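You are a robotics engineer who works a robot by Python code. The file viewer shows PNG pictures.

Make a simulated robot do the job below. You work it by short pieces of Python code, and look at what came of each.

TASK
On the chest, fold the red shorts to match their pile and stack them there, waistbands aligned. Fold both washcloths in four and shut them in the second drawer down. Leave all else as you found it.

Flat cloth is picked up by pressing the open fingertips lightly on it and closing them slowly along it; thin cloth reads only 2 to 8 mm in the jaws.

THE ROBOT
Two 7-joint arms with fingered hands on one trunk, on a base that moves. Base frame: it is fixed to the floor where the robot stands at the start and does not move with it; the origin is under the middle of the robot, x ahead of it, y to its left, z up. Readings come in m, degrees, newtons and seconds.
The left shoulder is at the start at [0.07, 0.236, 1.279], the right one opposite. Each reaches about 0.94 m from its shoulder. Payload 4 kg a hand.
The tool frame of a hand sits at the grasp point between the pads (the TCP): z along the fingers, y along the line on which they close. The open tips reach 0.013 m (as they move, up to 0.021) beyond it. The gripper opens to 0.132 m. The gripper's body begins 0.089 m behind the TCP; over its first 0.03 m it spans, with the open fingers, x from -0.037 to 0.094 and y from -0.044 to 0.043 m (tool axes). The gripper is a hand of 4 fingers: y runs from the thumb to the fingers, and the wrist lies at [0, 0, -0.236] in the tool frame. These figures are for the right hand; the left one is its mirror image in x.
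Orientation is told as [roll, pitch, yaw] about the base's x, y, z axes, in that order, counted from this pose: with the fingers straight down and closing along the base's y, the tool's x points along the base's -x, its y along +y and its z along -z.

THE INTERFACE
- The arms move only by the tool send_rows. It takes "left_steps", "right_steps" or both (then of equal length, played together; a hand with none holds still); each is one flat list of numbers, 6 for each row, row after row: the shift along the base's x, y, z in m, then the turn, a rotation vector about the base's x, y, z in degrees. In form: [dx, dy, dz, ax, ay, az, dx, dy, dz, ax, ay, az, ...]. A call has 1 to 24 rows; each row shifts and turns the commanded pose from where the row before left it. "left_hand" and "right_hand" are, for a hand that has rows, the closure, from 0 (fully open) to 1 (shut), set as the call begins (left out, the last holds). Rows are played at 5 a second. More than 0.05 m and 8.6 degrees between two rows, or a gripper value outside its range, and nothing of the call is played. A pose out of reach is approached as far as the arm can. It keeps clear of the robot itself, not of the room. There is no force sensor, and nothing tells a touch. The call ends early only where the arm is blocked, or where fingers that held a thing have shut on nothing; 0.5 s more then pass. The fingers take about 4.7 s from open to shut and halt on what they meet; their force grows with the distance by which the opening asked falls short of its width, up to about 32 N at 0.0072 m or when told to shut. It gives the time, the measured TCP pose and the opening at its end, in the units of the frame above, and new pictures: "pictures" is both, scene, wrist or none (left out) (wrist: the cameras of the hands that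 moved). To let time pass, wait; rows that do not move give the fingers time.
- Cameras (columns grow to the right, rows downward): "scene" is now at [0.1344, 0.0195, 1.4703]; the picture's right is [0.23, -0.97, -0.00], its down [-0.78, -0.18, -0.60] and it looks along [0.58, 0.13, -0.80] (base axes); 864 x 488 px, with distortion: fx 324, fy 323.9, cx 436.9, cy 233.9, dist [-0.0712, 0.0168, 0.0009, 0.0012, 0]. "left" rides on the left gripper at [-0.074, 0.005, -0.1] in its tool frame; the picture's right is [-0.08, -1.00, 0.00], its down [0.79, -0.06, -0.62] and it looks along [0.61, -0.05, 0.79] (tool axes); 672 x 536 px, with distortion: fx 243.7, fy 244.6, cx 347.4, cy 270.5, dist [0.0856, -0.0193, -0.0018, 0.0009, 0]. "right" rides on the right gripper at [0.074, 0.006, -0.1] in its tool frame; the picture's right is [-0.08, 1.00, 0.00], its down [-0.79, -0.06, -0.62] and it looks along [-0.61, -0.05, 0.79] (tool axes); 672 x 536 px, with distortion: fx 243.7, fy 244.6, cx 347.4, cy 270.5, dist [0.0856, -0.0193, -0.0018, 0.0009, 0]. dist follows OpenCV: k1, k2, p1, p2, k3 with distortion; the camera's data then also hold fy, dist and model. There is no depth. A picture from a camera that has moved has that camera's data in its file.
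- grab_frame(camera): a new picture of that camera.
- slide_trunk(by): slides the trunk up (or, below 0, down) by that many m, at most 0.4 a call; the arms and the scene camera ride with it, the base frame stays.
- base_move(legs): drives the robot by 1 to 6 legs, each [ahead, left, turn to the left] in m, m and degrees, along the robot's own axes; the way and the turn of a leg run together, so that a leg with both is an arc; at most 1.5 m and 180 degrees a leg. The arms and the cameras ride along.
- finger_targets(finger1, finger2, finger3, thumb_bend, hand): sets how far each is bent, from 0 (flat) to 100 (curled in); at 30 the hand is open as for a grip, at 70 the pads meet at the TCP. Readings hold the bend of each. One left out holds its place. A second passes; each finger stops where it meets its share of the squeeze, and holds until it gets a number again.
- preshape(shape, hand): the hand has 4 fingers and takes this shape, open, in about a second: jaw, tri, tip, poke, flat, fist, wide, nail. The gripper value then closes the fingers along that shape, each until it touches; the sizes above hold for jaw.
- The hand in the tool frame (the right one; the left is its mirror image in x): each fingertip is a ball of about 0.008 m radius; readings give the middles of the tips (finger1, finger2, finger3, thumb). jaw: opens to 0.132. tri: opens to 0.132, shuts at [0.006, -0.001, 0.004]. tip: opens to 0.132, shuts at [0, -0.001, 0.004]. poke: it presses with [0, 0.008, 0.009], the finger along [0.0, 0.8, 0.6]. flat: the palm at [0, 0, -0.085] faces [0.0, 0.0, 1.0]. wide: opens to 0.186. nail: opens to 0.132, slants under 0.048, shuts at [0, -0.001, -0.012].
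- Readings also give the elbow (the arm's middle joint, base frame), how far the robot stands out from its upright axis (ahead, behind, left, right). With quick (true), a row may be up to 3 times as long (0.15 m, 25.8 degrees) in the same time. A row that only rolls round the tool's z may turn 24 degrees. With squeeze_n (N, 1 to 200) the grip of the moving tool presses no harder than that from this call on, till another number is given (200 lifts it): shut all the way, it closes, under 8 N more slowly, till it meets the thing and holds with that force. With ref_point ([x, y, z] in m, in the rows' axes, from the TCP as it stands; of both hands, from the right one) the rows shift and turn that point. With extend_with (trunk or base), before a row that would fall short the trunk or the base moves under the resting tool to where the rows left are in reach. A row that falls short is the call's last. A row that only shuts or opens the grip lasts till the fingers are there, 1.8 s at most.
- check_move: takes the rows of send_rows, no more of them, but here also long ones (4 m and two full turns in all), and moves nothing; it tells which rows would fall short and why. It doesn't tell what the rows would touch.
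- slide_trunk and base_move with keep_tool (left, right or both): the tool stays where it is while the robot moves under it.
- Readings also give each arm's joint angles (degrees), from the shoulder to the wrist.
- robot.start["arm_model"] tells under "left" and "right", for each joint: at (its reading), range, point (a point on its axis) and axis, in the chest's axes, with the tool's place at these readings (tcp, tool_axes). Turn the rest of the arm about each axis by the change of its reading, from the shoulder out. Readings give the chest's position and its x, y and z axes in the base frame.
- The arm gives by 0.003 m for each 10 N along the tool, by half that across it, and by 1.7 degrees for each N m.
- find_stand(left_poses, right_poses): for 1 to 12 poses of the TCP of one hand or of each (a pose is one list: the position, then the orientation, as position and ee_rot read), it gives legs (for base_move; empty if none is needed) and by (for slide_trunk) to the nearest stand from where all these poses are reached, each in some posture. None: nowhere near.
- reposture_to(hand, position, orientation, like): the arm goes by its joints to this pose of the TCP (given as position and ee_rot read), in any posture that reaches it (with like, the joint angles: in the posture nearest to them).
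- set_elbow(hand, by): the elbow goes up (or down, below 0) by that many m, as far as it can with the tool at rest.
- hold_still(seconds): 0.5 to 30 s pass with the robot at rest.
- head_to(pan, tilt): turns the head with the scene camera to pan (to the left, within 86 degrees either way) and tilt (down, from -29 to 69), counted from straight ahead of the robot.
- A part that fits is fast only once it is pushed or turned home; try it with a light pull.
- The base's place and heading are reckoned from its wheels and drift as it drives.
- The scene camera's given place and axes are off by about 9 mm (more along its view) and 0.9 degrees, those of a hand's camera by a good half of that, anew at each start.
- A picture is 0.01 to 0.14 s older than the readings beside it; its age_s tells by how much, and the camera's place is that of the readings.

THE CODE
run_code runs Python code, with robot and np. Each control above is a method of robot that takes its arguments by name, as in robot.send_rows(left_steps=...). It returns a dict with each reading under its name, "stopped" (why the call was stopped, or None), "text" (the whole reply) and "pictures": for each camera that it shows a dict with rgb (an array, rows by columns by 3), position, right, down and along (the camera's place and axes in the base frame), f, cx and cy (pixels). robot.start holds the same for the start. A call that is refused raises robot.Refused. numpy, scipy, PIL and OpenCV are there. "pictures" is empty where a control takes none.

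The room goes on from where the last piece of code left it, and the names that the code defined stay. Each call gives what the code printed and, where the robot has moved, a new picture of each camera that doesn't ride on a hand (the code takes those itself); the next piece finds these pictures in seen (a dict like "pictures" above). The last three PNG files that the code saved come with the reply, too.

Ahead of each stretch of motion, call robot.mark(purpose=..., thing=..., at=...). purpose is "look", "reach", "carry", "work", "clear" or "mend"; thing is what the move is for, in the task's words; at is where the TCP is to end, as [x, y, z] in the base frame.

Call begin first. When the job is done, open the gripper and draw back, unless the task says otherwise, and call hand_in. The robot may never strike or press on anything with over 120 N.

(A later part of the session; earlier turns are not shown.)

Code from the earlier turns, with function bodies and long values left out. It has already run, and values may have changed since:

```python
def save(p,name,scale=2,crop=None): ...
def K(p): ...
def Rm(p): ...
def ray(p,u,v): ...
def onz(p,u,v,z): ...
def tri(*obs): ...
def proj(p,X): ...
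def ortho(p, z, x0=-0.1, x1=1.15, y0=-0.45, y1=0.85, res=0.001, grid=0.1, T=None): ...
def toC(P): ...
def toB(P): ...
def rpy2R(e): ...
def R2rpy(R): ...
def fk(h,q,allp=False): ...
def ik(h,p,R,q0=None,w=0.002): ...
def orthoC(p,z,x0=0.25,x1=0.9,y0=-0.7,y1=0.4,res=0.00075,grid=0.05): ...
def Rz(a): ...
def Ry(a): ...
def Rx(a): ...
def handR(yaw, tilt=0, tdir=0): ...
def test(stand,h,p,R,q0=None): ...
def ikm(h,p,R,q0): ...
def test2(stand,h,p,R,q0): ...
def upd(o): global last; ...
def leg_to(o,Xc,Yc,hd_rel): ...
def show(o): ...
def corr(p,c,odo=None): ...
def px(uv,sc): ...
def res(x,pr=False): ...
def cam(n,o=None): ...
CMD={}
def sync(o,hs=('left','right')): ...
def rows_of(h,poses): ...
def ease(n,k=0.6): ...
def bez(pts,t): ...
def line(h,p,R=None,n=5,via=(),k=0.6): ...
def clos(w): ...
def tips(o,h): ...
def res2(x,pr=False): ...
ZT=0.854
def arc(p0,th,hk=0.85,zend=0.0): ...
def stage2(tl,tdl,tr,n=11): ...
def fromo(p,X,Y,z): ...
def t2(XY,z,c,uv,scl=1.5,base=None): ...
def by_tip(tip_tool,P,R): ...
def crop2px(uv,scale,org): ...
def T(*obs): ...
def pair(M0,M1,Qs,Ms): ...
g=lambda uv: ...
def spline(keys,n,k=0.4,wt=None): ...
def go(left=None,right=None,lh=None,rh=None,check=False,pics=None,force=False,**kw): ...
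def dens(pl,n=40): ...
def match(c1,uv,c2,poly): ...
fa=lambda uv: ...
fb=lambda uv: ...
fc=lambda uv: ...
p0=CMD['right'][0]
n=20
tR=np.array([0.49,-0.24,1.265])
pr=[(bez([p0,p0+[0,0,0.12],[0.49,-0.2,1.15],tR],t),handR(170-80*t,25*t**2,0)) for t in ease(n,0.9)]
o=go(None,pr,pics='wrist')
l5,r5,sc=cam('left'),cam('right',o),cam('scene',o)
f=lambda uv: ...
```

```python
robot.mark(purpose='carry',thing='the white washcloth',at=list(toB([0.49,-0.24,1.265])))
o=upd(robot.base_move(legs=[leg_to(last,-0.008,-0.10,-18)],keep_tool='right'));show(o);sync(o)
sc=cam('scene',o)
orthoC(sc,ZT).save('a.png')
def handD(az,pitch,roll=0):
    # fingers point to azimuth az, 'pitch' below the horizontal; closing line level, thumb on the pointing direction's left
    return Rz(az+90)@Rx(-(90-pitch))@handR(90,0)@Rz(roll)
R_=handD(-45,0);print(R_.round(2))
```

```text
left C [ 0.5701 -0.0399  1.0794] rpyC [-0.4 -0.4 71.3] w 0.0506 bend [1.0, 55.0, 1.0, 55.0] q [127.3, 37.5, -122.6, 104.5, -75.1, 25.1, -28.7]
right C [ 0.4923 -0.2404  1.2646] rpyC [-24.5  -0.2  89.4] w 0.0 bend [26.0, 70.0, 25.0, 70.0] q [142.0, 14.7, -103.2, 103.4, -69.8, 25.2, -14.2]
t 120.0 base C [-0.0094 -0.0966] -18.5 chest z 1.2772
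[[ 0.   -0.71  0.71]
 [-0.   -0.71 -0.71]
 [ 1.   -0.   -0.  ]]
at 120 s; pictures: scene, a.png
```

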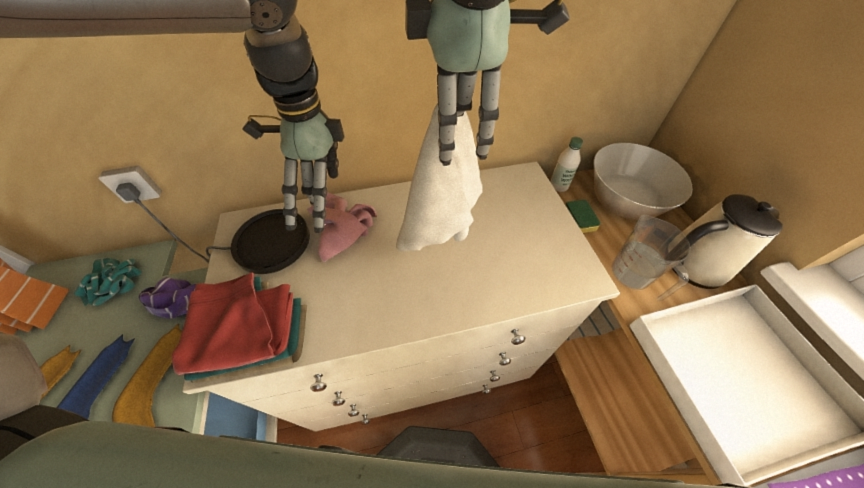

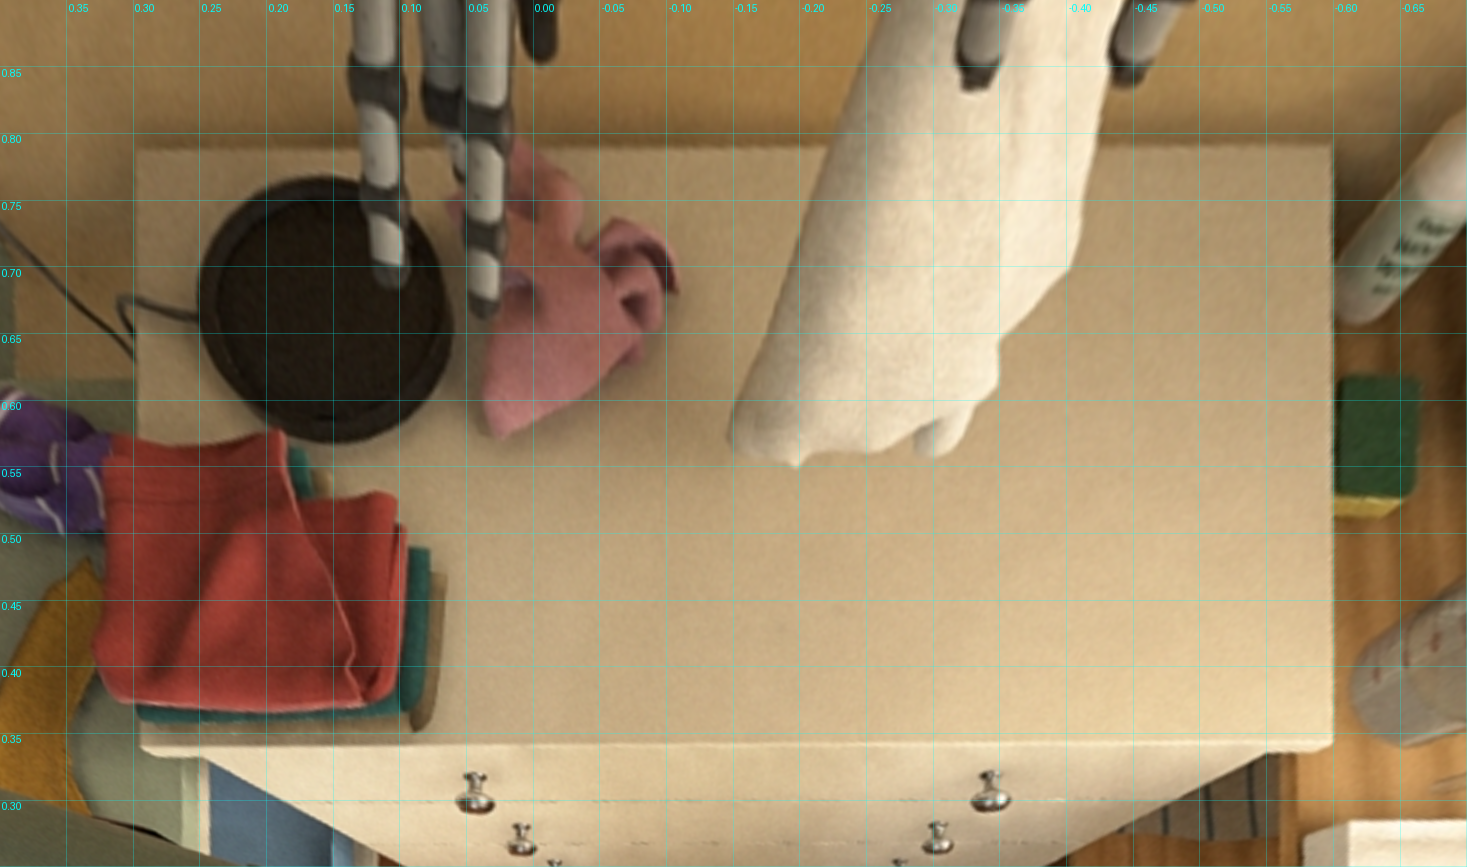

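```python
n=22;tR=np.array([0.51,-0.42,1.262]);p0=CMD['right'][0]
pr=[(p0+(tR-p0)*t,handR(89.4-140*t,24.5,-20*t)) for t in ease(n,0.4)]
for az,pt in((-50,5),(-55,10),(-60,15)):
    Rg=handD(az,pt);tL=np.array([0.485,-0.375,1.03])-0.11*Rg[:,2]
    pl=line('left',tL,Rg,n,via=[[0.50,-0.12,1.06]],k=0.5);print(az,pt,tL);go(pl,pr,check=True)
    print(test2((-0.009,-0.097,-18.5,1.277),'left',tL,Rg,[90,40,-100,120,-50,-50,-20]))
```

```text
-50 5 [ 0.4146 -0.2911  1.0396]
left_steps 22 rows, max step [0.018 5.84 ]
right_steps 22 rows, max step [0.01  7.716]
every row is in reach
left fingertips at the last pose, as now bent (base frame): [[0.475, -0.03, 1.018], [0.502, 0.036, 1.04], [0.479, -0.032, 1.064], [0.509, 0.103, 1.04]]
right fingertips at the last pose, as now bent (base frame): [[0.647, 0.119, 1.267], [0.663, 0.048, 1.259], [0.69, 0.113, 1.284], [0.66, 0.032, 1.258]]
q[ 12.  30. -72. 133.  44. -32. -87.] e0.0000 a0.0 elbow[0.25 0.22 0.97]
-55 10 [ 0.4229 -0.2863  1.0491]
left_steps 22 rows, max step [0.017 5.477]
right_steps 22 rows, max step [0.01  7.716]
every row is in reach
left fingertips at the last pose, as now bent (base frame): [[0.467, -0.018, 1.029], [0.502, 0.045, 1.049], [0.475, -0.021, 1.074], [0.515, 0.112, 1.049]]
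right fingertips at the last pose, as now bent (base frame): [[0.647, 0.119, 1.267], [0.663, 0.048, 1.259], [0.69, 0.113, 1.284], [0.66, 0.032, 1.258]]
q[ 27.  39. -78. 136.  37. -42. -70.] e0.0000 a0.0 elbow[0.32 0.24 1.02]
-60 15 [ 0.4319 -0.283   1.0585]
left_steps 22 rows, max step [0.017 5.108]
right_steps 22 rows, max step [0.01  7.716]
every row is in reach
left fingertips at the last pose, as now bent (base frame): [[0.462, -0.006, 1.04], [0.503, 0.054, 1.058], [0.473, -0.01, 1.084], [0.522, 0.119, 1.058]]
right fingertips at the last pose, as now bent (base frame): [[0.647, 0.119, 1.267], [0.663, 0.048, 1.259], [0.69, 0.113, 1.284], [0.66, 0.032, 1.258]]
q[ 32.  44. -69. 138.  10. -47. -47.] e0.0000 a0.0 elbow[0.34 0.27 1.06]
at 123 s; pictures: scene
```

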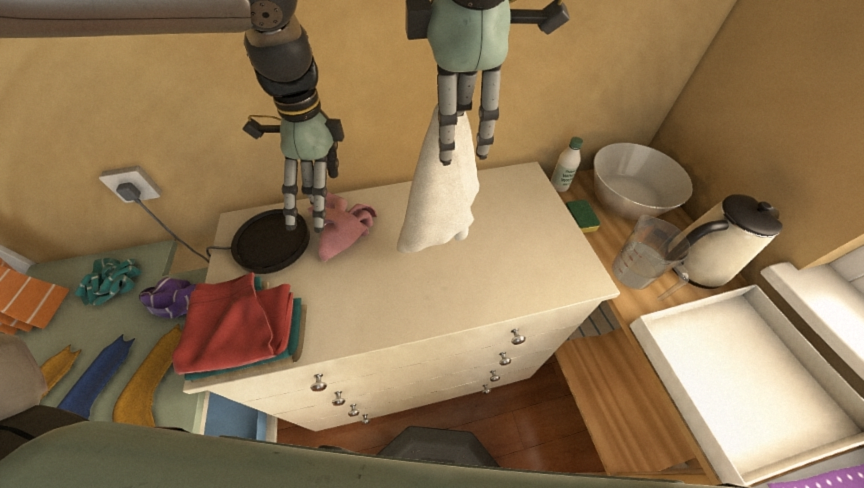

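```python
Rg=handD(-55,10);tL=np.array([0.485,-0.375,1.03])-0.11*Rg[:,2]
pl=line('left',tL,Rg,n,via=[[0.50,-0.12,1.07]],k=0.5)
robot.mark(purpose='reach',thing='the white washcloth',at=list(toB([0.485,-0.375,1.03])))
o=go(pl,pr,lh=clos(0.06),pics='both');show(o);print(toC(o['left_elbow']))
l5,r5,sc=cam('left',o),cam('right',o),cam('scene',o)
save(sc,'s.png',4,(380,40,680,360));save(l5,'l.png',1.5); save(r5,'r.png',1.5)
```

```text
left at [ 0.4223 -0.2862  1.0489] err mm [-0.6  0.1 -0.2] deg [0.1 0.2 0. ] w 0.0598 bend [1.0, 52.0, 1.0, 52.0] t 128.9
right at [ 0.509  -0.4221  1.2626] err mm [-1.  -2.1  0.6] deg [-0.2  0.  -0.1] w 0.0 bend [26.0, 69.0, 25.0, 71.0] t 128.9
left C [ 0.4223 -0.2862  1.0489] rpyC [  0.9  79.8 125.9] w 0.0598 bend [1.0, 52.0, 1.0, 52.0] q [54.6, 36.4, -111.0, 136.9, 62.3, -45.5, -68.1]
right C [ 0.509  -0.4221  1.2626] rpyC [ 12.9 -21.1 -53.1] w 0.0 bend [26.0, 69.0, 25.0, 71.0] q [144.5, 26.2, -117.8, 100.1, -72.8, 23.4, 103.1]
t 128.9 base C [-0.0095 -0.0964] -18.4 chest z 1.2771
[0.4146 0.2041 1.0962]
at 129 s; pictures: scene, s.png, l.png, r.png
```

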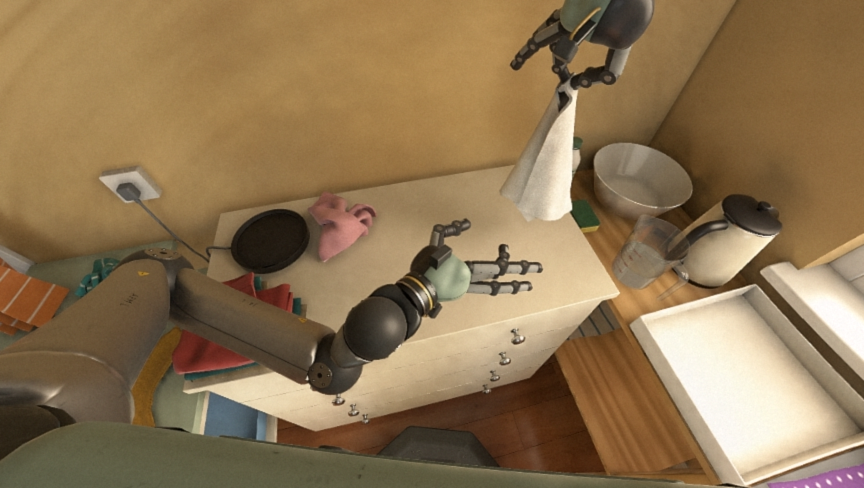

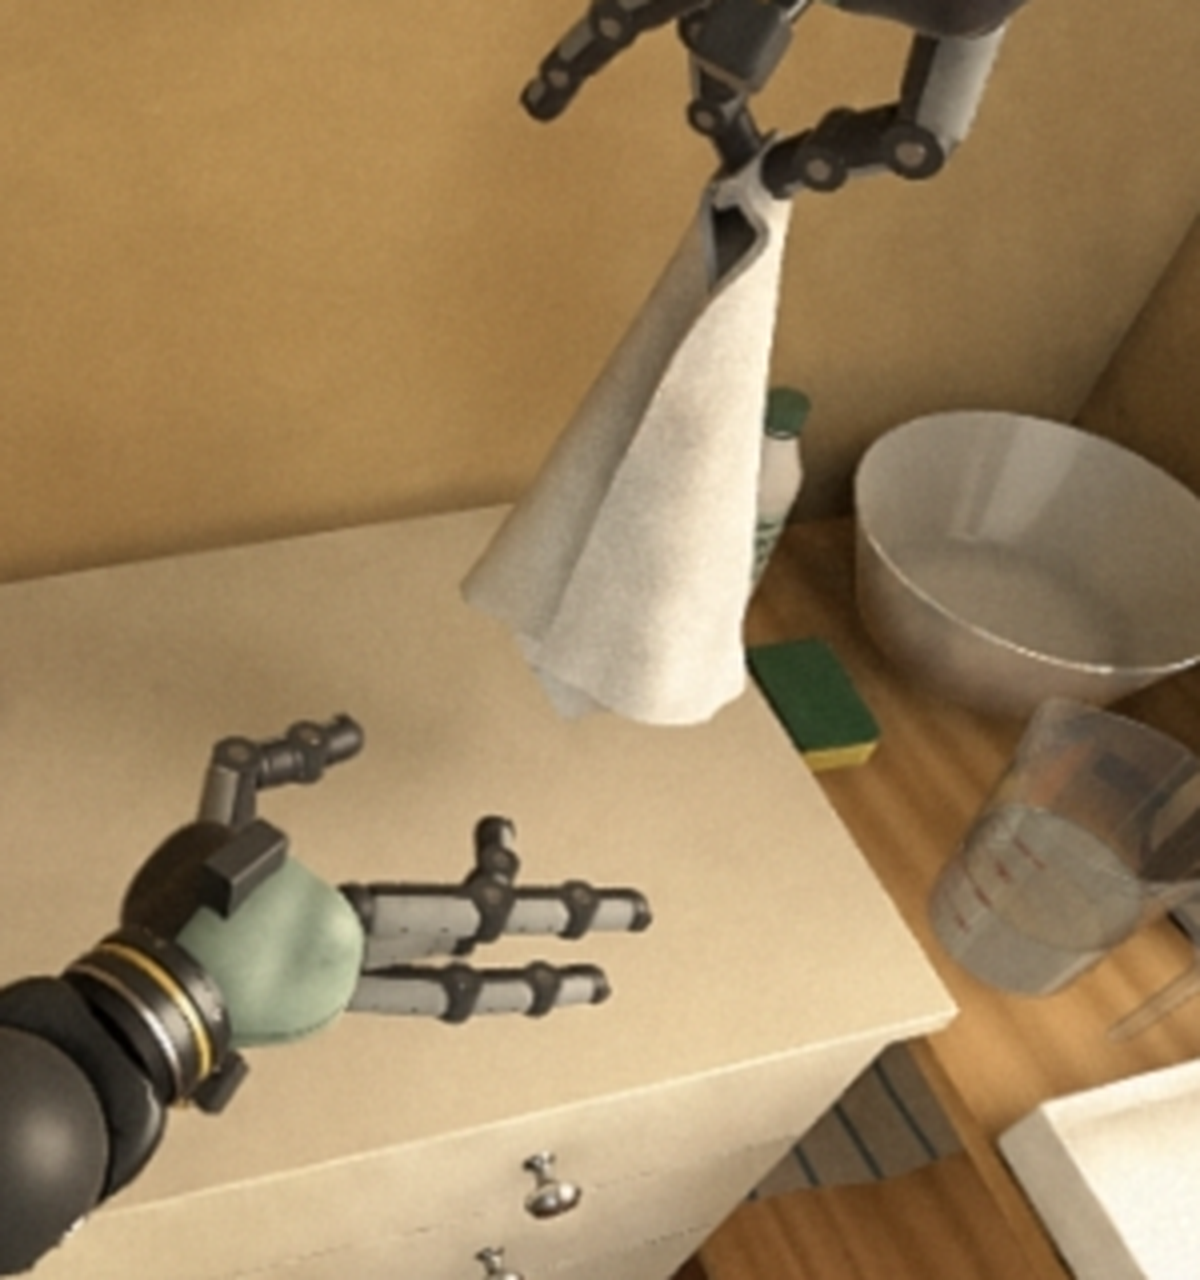

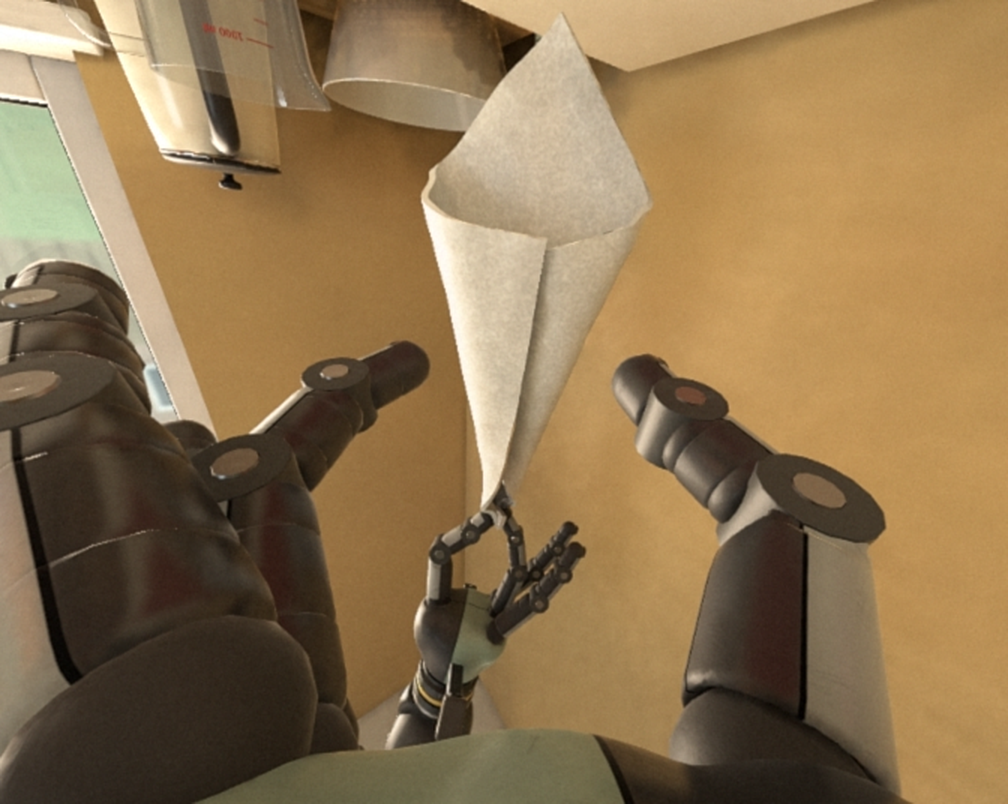

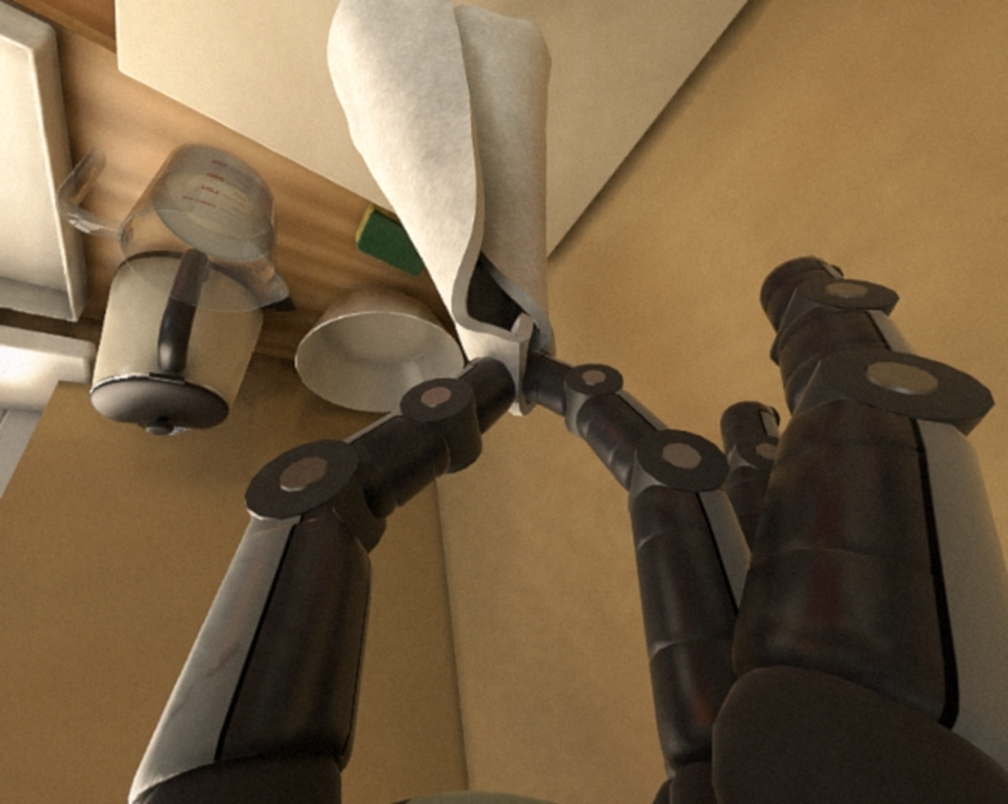

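```python
for P,t,td in(([0.50,-0.44,1.26],25,-140),([0.47,-0.45,1.25],25,-140),([0.47,-0.45,1.25],20,-150),([0.47,-0.45,1.25],28,-170),([0.47,-0.45,1.25],30,150),([0.5,-0.44,1.255],30,110)):
    print(P,t,td);go(None,line('right',P,handR(-50.6,t,td),10),check=True)
```

```text
[0.5, -0.44, 1.26] 25 -140
right_steps 10 rows, max step [0.003 5.678]
right hand would fall short: row 7, 8, 9 (row 7: joint 3, 5 at its end (1 is at the shoulder); short by 0.003 m and 5.0 degrees; no clear posture reaches the last pose from here; it does with the base 0.1 m ahead and 0.0 to the left and the trunk moved by 0.15; it does with the tool turned by [9.0, -11.0, 5.0] degrees about the base axes; with extend_with the robot looks for a place from which the rows are in reach)
right fingertips at the last pose, as now bent (base frame): [[0.652, 0.089, 1.224], [0.667, 0.022, 1.251], [0.698, 0.083, 1.224], [0.665, 0.01, 1.262]]
[0.47, -0.45, 1.25] 25 -140
right_steps 10 rows, max step [0.007 5.678]
right hand would fall short: row 8, 9 (row 8: joint 3, 5 at its end (1 is at the shoulder); short by 0.004 m and 4.0 degrees; the last pose is in reach with the trunk moved by 0.15 m; with extend_with the robot looks for a place from which the rows are in reach)
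right fingertips at the last pose, as now bent (base frame): [[0.637, 0.061, 1.214], [0.652, -0.005, 1.241], [0.683, 0.056, 1.214], [0.65, -0.017, 1.252]]
[0.47, -0.45, 1.25] 20 -150
right_steps 10 rows, max step [0.007 5.352]
right hand would fall short: row 8, 9 (row 8: joint 3, 5 at its end (1 is at the shoulder); short by 0.005 m and 5.0 degrees; the last pose is in reach with the trunk moved by 0.1 m; with extend_with the robot looks for a place from which the rows are in reach)
right fingertips at the last pose, as now bent (base frame): [[0.637, 0.064, 1.222], [0.651, -0.004, 1.241], [0.682, 0.059, 1.219], [0.65, -0.017, 1.251]]
[0.47, -0.45, 1.25] 28 -170
right_steps 10 rows, max step [0.007 6.727]
right hand would fall short: row 7, 8, 9 (row 7: joint 3, 5 at its end (1 is at the shoulder); short by 0.006 m and 6.0 degrees; no clear posture reaches the last pose from here; it does with the base 0.1 m ahead and 0.0 to the left and the trunk moved by 0.15; it does with the tool turned by [22.0, 15.0, -14.0] degrees about the base axes; with extend_with the robot looks for a place from which the rows are in reach)
right fingertips at the last pose, as now bent (base frame): [[0.633, 0.063, 1.22], [0.65, -0.005, 1.241], [0.677, 0.056, 1.209], [0.65, -0.017, 1.252]]
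[0.47, -0.45, 1.25] 30 150
right_steps 10 rows, max step [0.007 7.205]
right hand would fall short: row 7, 8, 9, 10 (row 7: joint 3, 5 at its end (1 is at the shoulder); short by 0.006 m and 7.0 degrees; no clear posture reaches the last pose from here; it does with the base 0.0 m ahead and -0.1 to the left; it does with the tool turned by [10.0, 9.0, -7.0] degrees about the base axes; with extend_with the robot looks for a place from which the rows are in reach)
right fingertips at the last pose, as now bent (base frame): [[0.636, 0.069, 1.244], [0.648, -0.002, 1.243], [0.676, 0.063, 1.222], [0.649, -0.017, 1.25]]
[0.5, -0.44, 1.255] 30 110
right_steps 10 rows, max step [0.003 6.551]
right hand would fall short: row 9 (row 9: joint 3 at its end (1 is at the shoulder); short by 0.002 m and 4.0 degrees; another posture of the arm reaches the last pose; with extend_with the robot looks for a place from which the rows are in reach)
right fingertips at the last pose, as now bent (base frame): [[0.657, 0.096, 1.276], [0.664, 0.028, 1.251], [0.698, 0.093, 1.255], [0.664, 0.011, 1.253]]
at 133 s; pictures: scene
```

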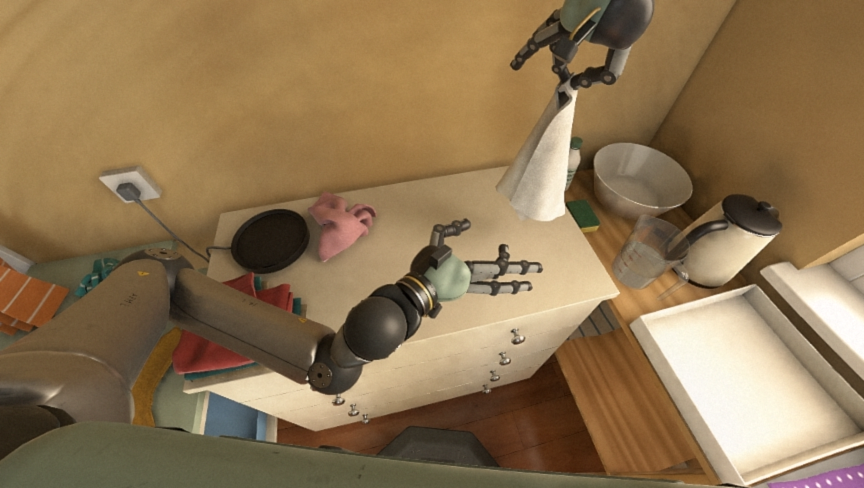

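```python
def ok(left=None,right=None):
    a={}
    if left is not None: a['left_steps']=rows_of('left',left)
    if right is not None: a['right_steps']=rows_of('right',right)
    t=robot.check_move(**a)['text'];return t.split('\n')[0][:110]
for yaw in(-35,-20,-5,10):
    for P in([0.48,-0.42,1.24],[0.48,-0.30,1.24],[0.50,-0.52,1.24]):
        print(yaw,P,ok(None,line('right',P,handR(yaw,25,yaw-90),10)))
```

```text
-35 [0.48, -0.42, 1.24] right hand would fall short: row 9 (row 9: joint 3, 5 at its end (1 is at the shoulder); short by 0.002 m and 
-35 [0.48, -0.3, 1.24] right hand would fall short: row 8, 9, 10 (row 8: the arm would meet the robot's body; short by 0.013 m and 5.
-35 [0.5, -0.52, 1.24] right hand would fall short: row 7, 8, 9, 10 (row 7: joint 3, 5 at its end (1 is at the shoulder); short by 0.
-20 [0.48, -0.42, 1.24] every row is in reach
-20 [0.48, -0.3, 1.24] right hand would fall short: row 8, 9, 10 (row 8: the arm would meet the robot's body; short by 0.005 m and 2.
-20 [0.5, -0.52, 1.24] right hand would fall short: row 8, 9, 10 (row 8: joint 3, 5 at its end (1 is at the shoulder); short by 0.003
-5 [0.48, -0.42, 1.24] every row is in reach
-5 [0.48, -0.3, 1.24] right hand would fall short: row 10 (row 10: the arm would meet the robot's body; short by 0.007 m and 3.0 deg
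-5 [0.5, -0.52, 1.24] every row is in reach
10 [0.48, -0.42, 1.24] every row is in reach
10 [0.48, -0.3, 1.24] every row is in reach
10 [0.5, -0.52, 1.24] every row is in reach
at 135 s; pictures: scene
```

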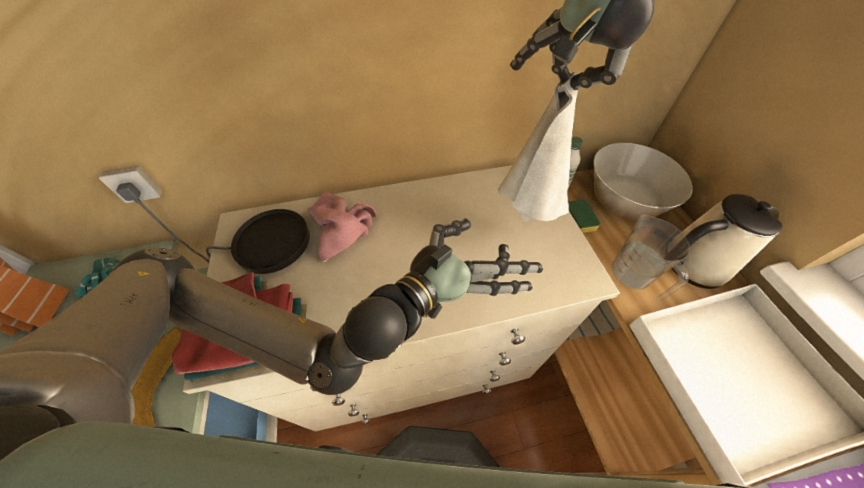

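```python
robot.mark(purpose='mend',thing='the white washcloth',at=list(toB([0.49,-0.44,1.25])))
o=upd(robot.slide_trunk(by=0.14,keep_tool='both'));show(o);sync(o)
for yaw,P in((-55,[0.49,-0.44,1.25]),(-50,[0.48,-0.44,1.245]),(-40,[0.48,-0.44,1.245])):
    pr=line('right',P,handR(yaw,25,yaw-90),12,k=0.9);t=ok(None,pr);print(yaw,t)
    if t.startswith('every'): break
o=go(None,pr,pics='both');show(o)
l5,r5,sc=cam('left'),cam('right',o),cam('scene',o)
save(sc,'s.png',4,(380,80,680,400));save(l5,'l.png',1.5); save(r5,'r.png',1.5)
```

```text
left C [ 0.422  -0.2866  1.0487] rpyC [ -0.4  80.1 124.7] w 0.0598 bend [1.0, 52.0, 1.0, 52.0] q [46.0, 33.0, -117.9, 116.2, 63.0, -28.7, -58.6]
right C [ 0.5092 -0.4221  1.2618] rpyC [ 13.  -21.  -53.2] w 0.0 bend [26.0, 69.0, 25.0, 71.0] q [132.9, 28.6, -122.2, 111.3, -63.7, 6.5, 112.0]
t 137.6 base C [-0.0095 -0.0964] -18.4 chest z 1.4163
-55 every row is in reach
right at [ 0.4895 -0.4376  1.2504] err mm [-0.5  2.4  0.4] deg [ 0.6 -2.5  0.6] w 0.0 bend [26.0, 69.0, 25.0, 71.0] t 140.7
left C [ 0.4229 -0.2858  1.0493] rpyC [ -0.2  80.1 124.9] w 0.0598 bend [1.0, 52.0, 1.0, 52.0] q [46.0, 32.9, -117.9, 116.1, 63.1, -28.6, -58.7]
right C [ 0.4895 -0.4376  1.2504] rpyC [-22.6  -1.  -54.4] w 0.0 bend [26.0, 69.0, 25.0, 71.0] q [125.8, -5.6, -146.2, 66.7, -83.9, 56.2, 80.4]
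t 140.7 base C [-0.0095 -0.0964] -18.4 chest z 1.4175
at 141 s; pictures: scene, s.png, l.png, r.png
```

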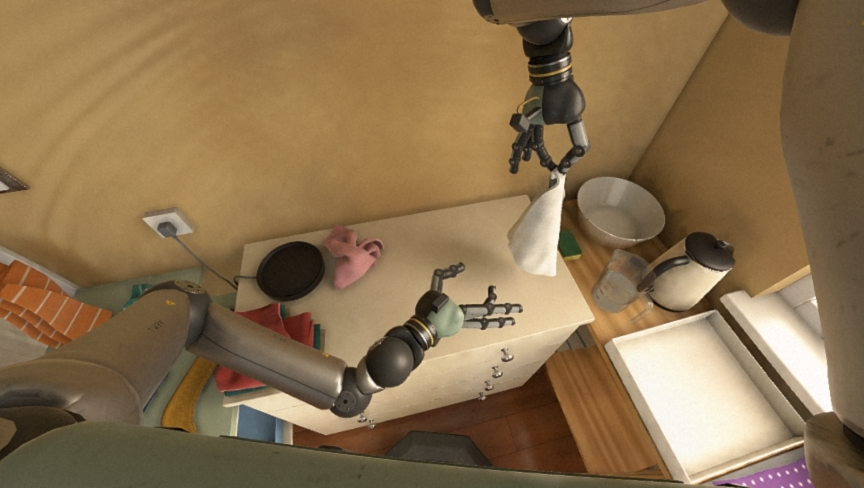

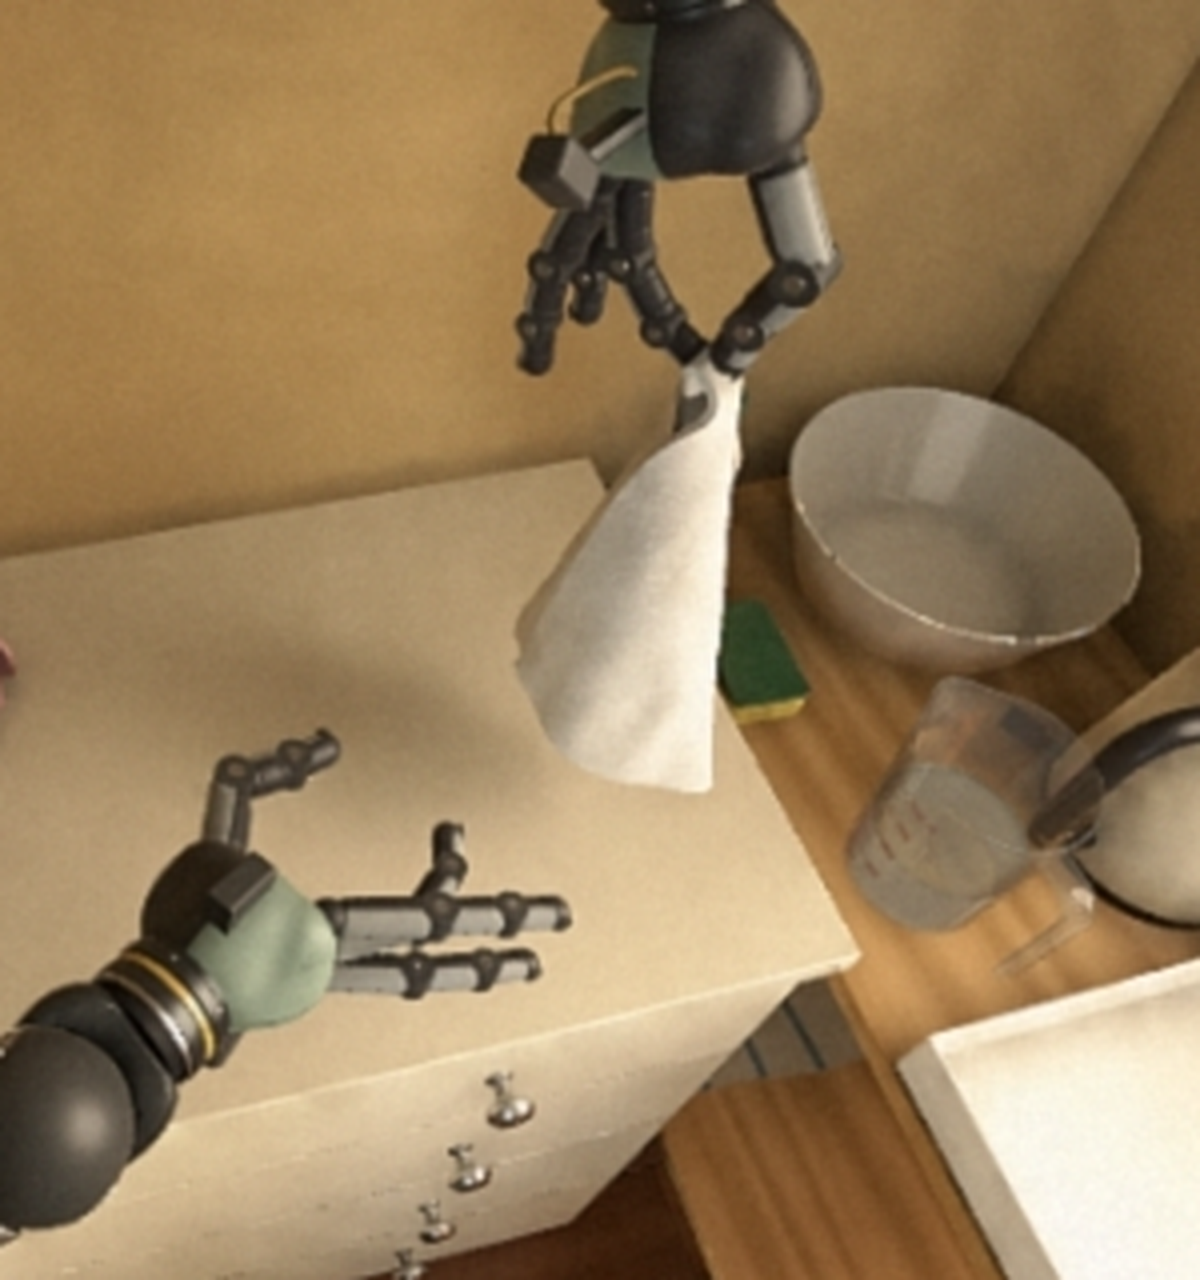

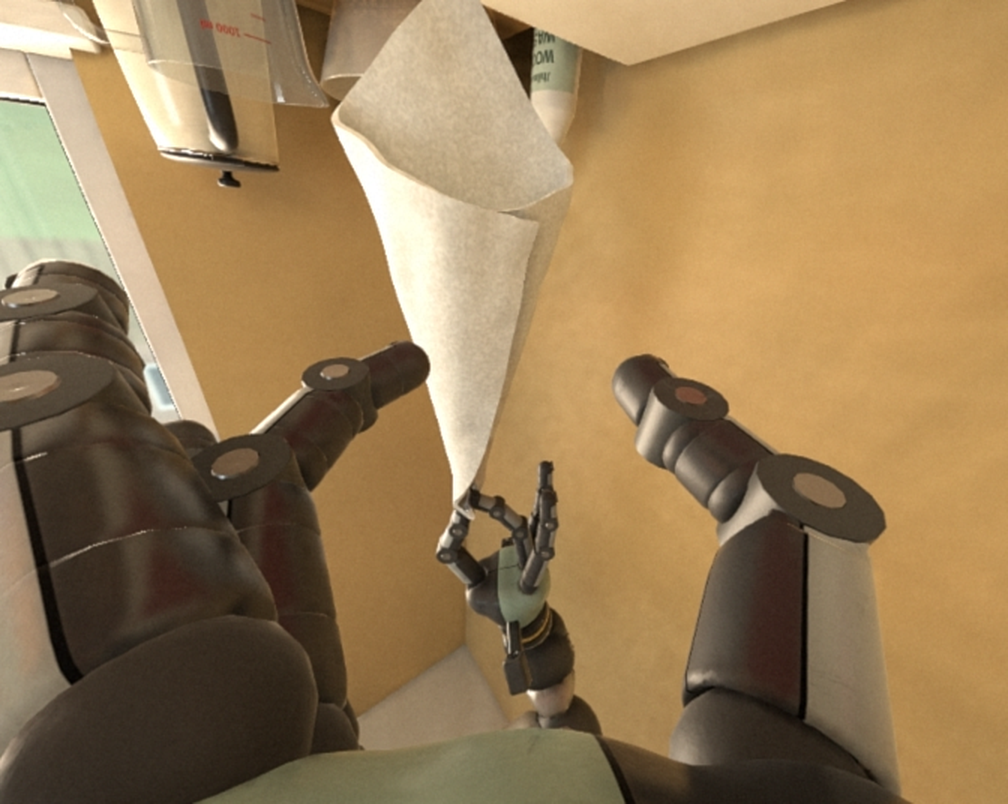

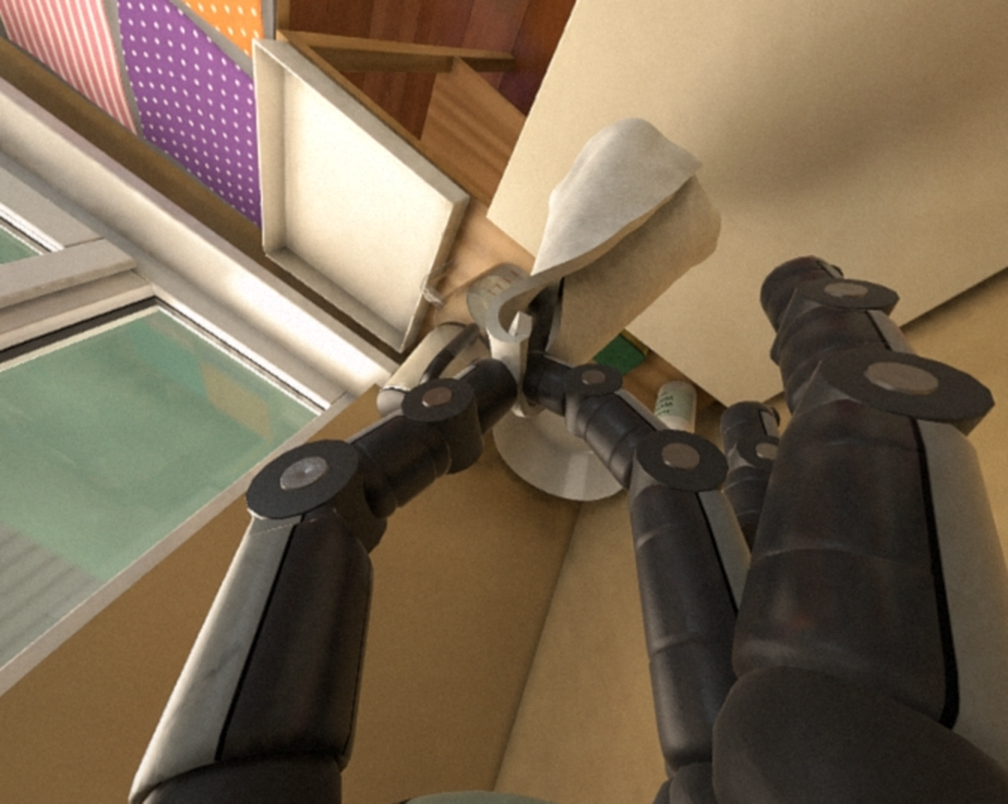

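```python
for yaw,t,td in((-65,45,115),(-75,45,100),(-75,40,90),(-85,45,90),(-70,35,95)):
    for P in([0.49,-0.45,1.25],[0.45,-0.46,1.25]):
        print(yaw,t,td,P,ok(None,line('right',P,handR(yaw,t,td),14,k=0.6)))
```

```text
-65 45 115 [0.49, -0.45, 1.25] right hand would fall short: row 8 (row 8: joint 3, 5 at its end (1 is at the shoulder); short by 0.002 m and 
-65 45 115 [0.45, -0.46, 1.25] every row is in reach
-75 45 100 [0.49, -0.45, 1.25] every row is in reach
-75 45 100 [0.45, -0.46, 1.25] every row is in reach
-75 40 90 [0.49, -0.45, 1.25] every row is in reach
-75 40 90 [0.45, -0.46, 1.25] every row is in reach
-85 45 90 [0.49, -0.45, 1.25] every row is in reach
-85 45 90 [0.45, -0.46, 1.25] every row is in reach
-70 35 95 [0.49, -0.45, 1.25] every row is in reach
-70 35 95 [0.45, -0.46, 1.25] every row is in reach
at 142 s; pictures: scene
```

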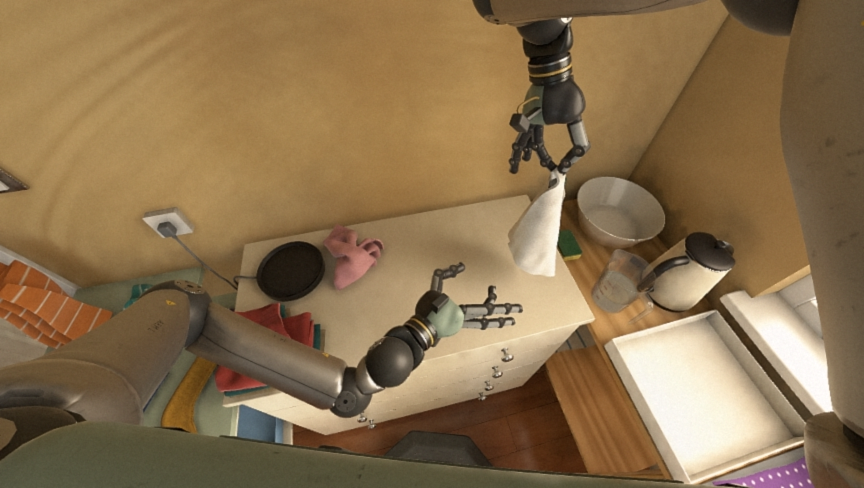

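```python
pr=line('right',[0.48,-0.46,1.25],handR(-72,45,103),12,k=0.6)
o=go(None,pr,pics='both');show(o)
l5,r5,sc=cam('left'),cam('right',o),cam('scene',o)
save(sc,'s.png',4,(380,80,680,400));save(l5,'l.png',1.5); save(r5,'r.png',1.5)
```

```text
right at [ 0.4801 -0.4581  1.2505] err mm [0.1 1.9 0.5] deg [-0.5 -1.8 -1.6] w 0.0 bend [26.0, 69.0, 25.0, 72.0] t 146.0
left C [ 0.422  -0.287   1.0494] rpyC [ -0.6  80.  124.5] w 0.0598 bend [1.0, 52.0, 1.0, 52.0] q [46.0, 32.9, -117.9, 116.1, 63.1, -28.6, -58.7]
right C [ 0.4801 -0.4581  1.2505] rpyC [  7.1  43.7 -70.1] w 0.0 bend [26.0, 69.0, 25.0, 72.0] q [115.0, 32.5, -126.7, 66.9, -70.8, 71.8, 91.0]
t 146.0 base C [-0.0095 -0.0964] -18.4 chest z 1.4178
at 146 s; pictures: scene, s.png, l.png, r.png
```

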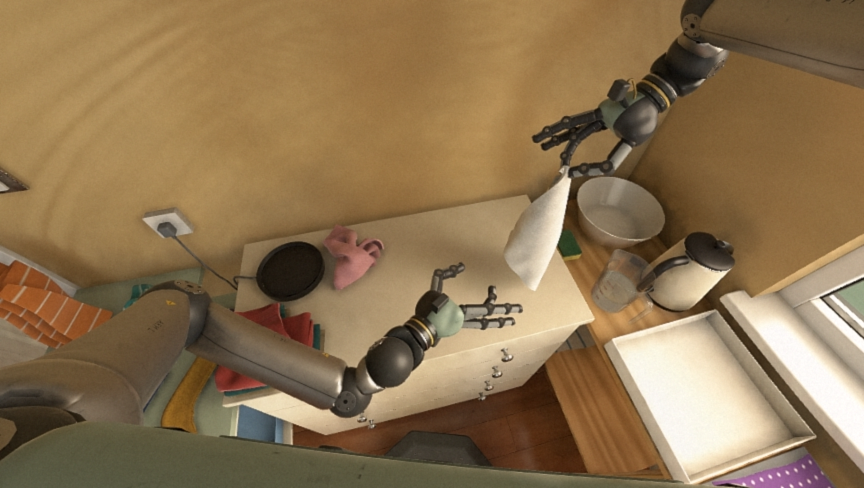

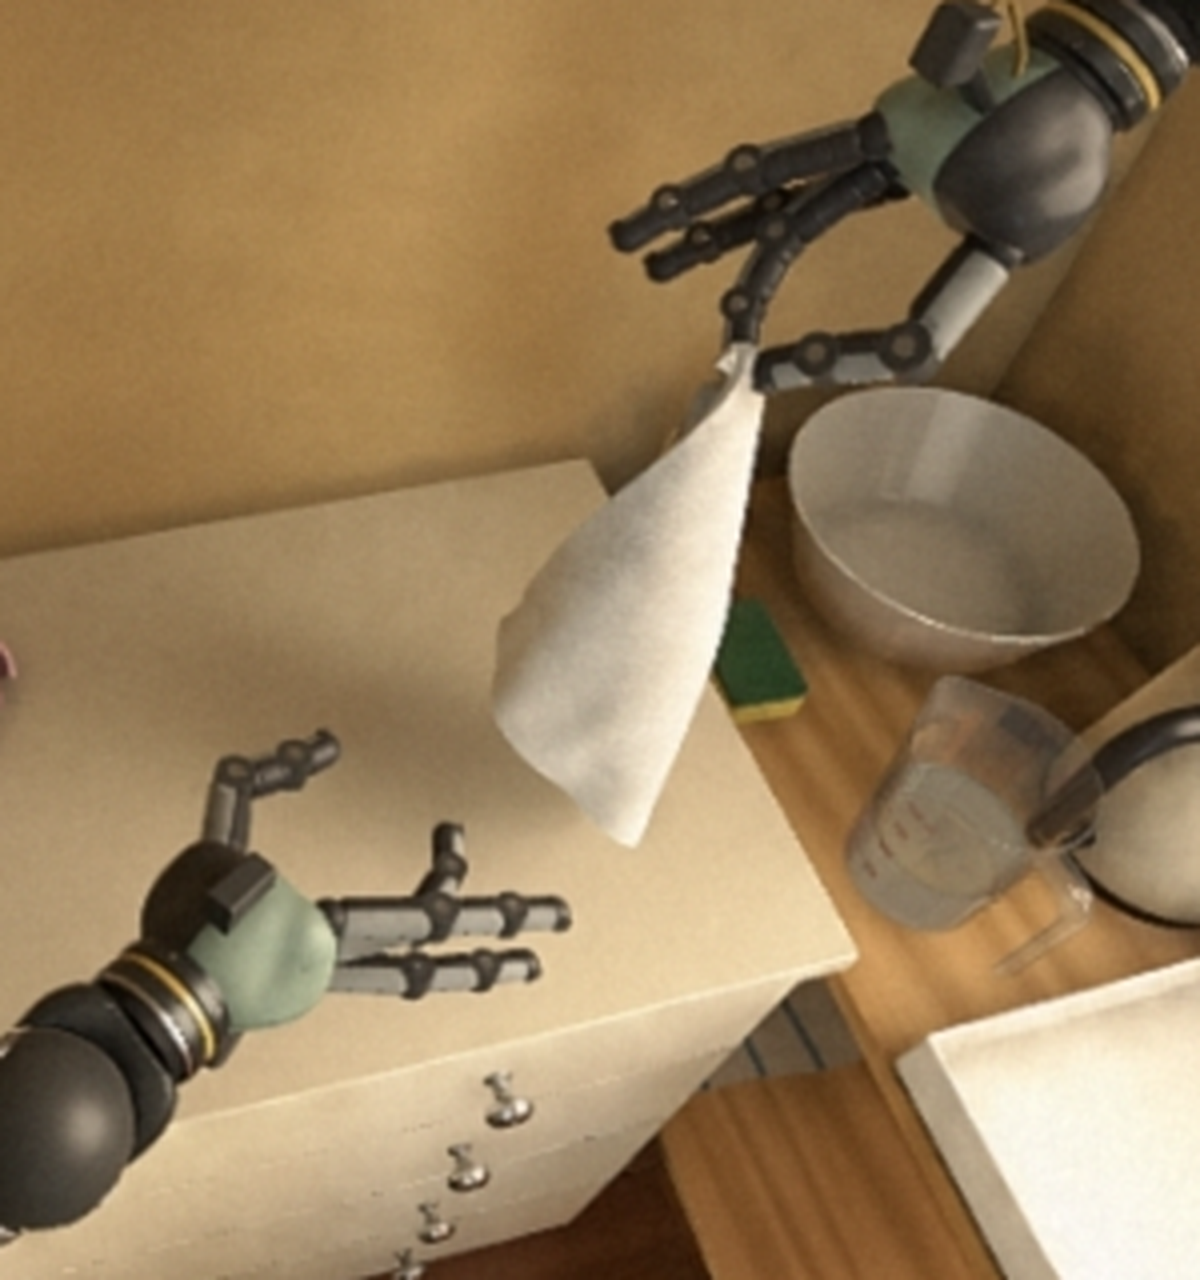

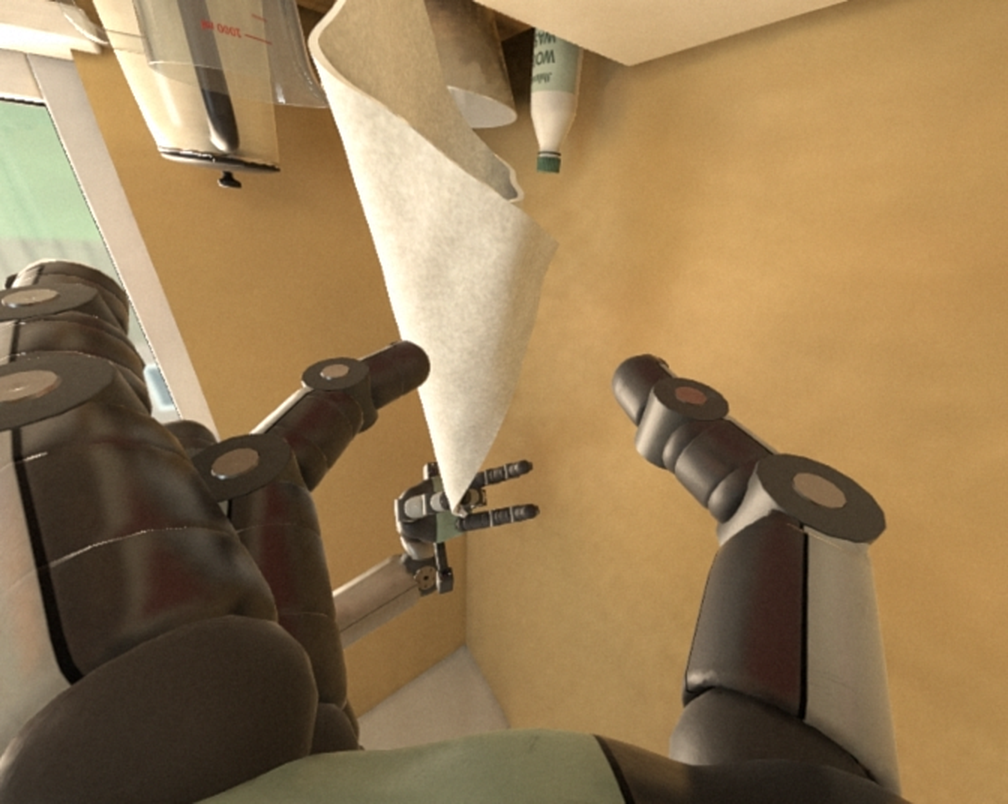

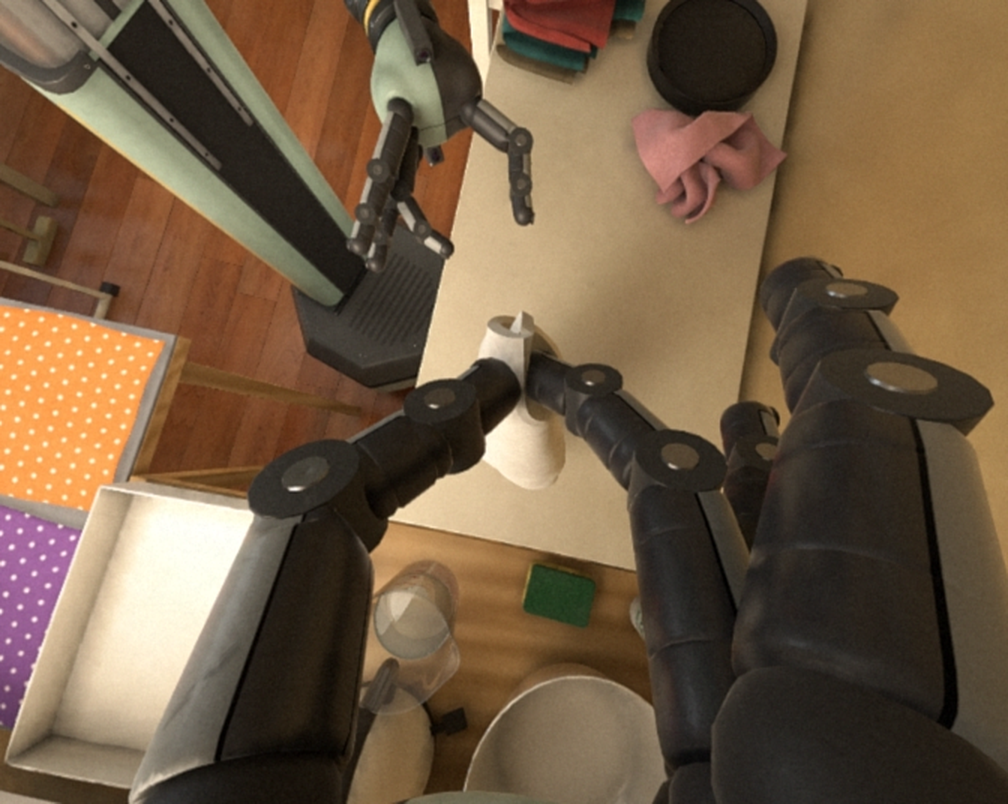

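```python
f=lambda uv:crop2px(uv,4,(380,80))
sil=dens([f(p) for p in[(722,385),(690,440),(640,478),(600,505),(560,545),(525,592),(500,622),(495,690),(498,720),(530,762),(570,785),(610,828),(635,847)]],15)
for uv in[(558,244),(540,225),(520,208),(470,172),(420,130),(370,95),(330,65),(540,305),(520,370),(500,430)]: print(uv,match(l5,g(uv),sc,sil))
o_,d_=ray(l5,*g((558,244)));A_=CMD['right'][0]
for t in np.arange(0.2,0.34,0.02): P=toC(o_+t*d_);print(P,round(np.linalg.norm(P-A_),3),(proj(sc,toB(P))[0]+.5-[380,80])*4)
save(l5,'a.png',4,(190,0,400,360));save(sc,'b.png',9,(490,160,590,300))
```

```text
(558, 244) [[0.58, -0.456, 1.024], [0.524, -0.393, 1.018]]
(540, 225) [[0.673, -0.6, 1.017], [0.642, -0.561, 1.015], [0.501, -0.384, 1.008]]
(520, 208) [[0.484, -0.381, 1.001]]
(470, 172) [[0.46, -0.391, 0.988]]
(420, 130) [[0.445, -0.414, 0.972]]
(370, 95) [[0.427, -0.428, 0.962]]
(330, 65) [[0.414, -0.44, 0.953]]
(540, 305) [[0.545, -0.43, 1.066], [0.504, -0.38, 1.052]]
(520, 370) [[0.513, -0.408, 1.108], [0.481, -0.366, 1.086]]
(500, 430) [[0.487, -0.393, 1.147], [0.459, -0.352, 1.116]]
[ 0.4843 -0.3476  1.0141] 0.261 [445.8952 710.5889]
[ 0.4975 -0.3625  1.0155] 0.255 [463.7089 685.346 ]
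[ 0.5107 -0.3775  1.0169] 0.249 [481.077  660.7075]
[ 0.5239 -0.3925  1.0183] 0.245 [498.0122 636.6574]
[ 0.5371 -0.4074  1.0197] 0.243 [514.5271 613.1798]
[ 0.5503 -0.4224  1.021 ] 0.242 [530.6338 590.2591]
[ 0.5634 -0.4374  1.0224] 0.243 [546.3445 567.8803]
[ 0.5766 -0.4523  1.0238] 0.246 [561.6707 546.0281]
at 146 s; pictures: a.png, b.png
```

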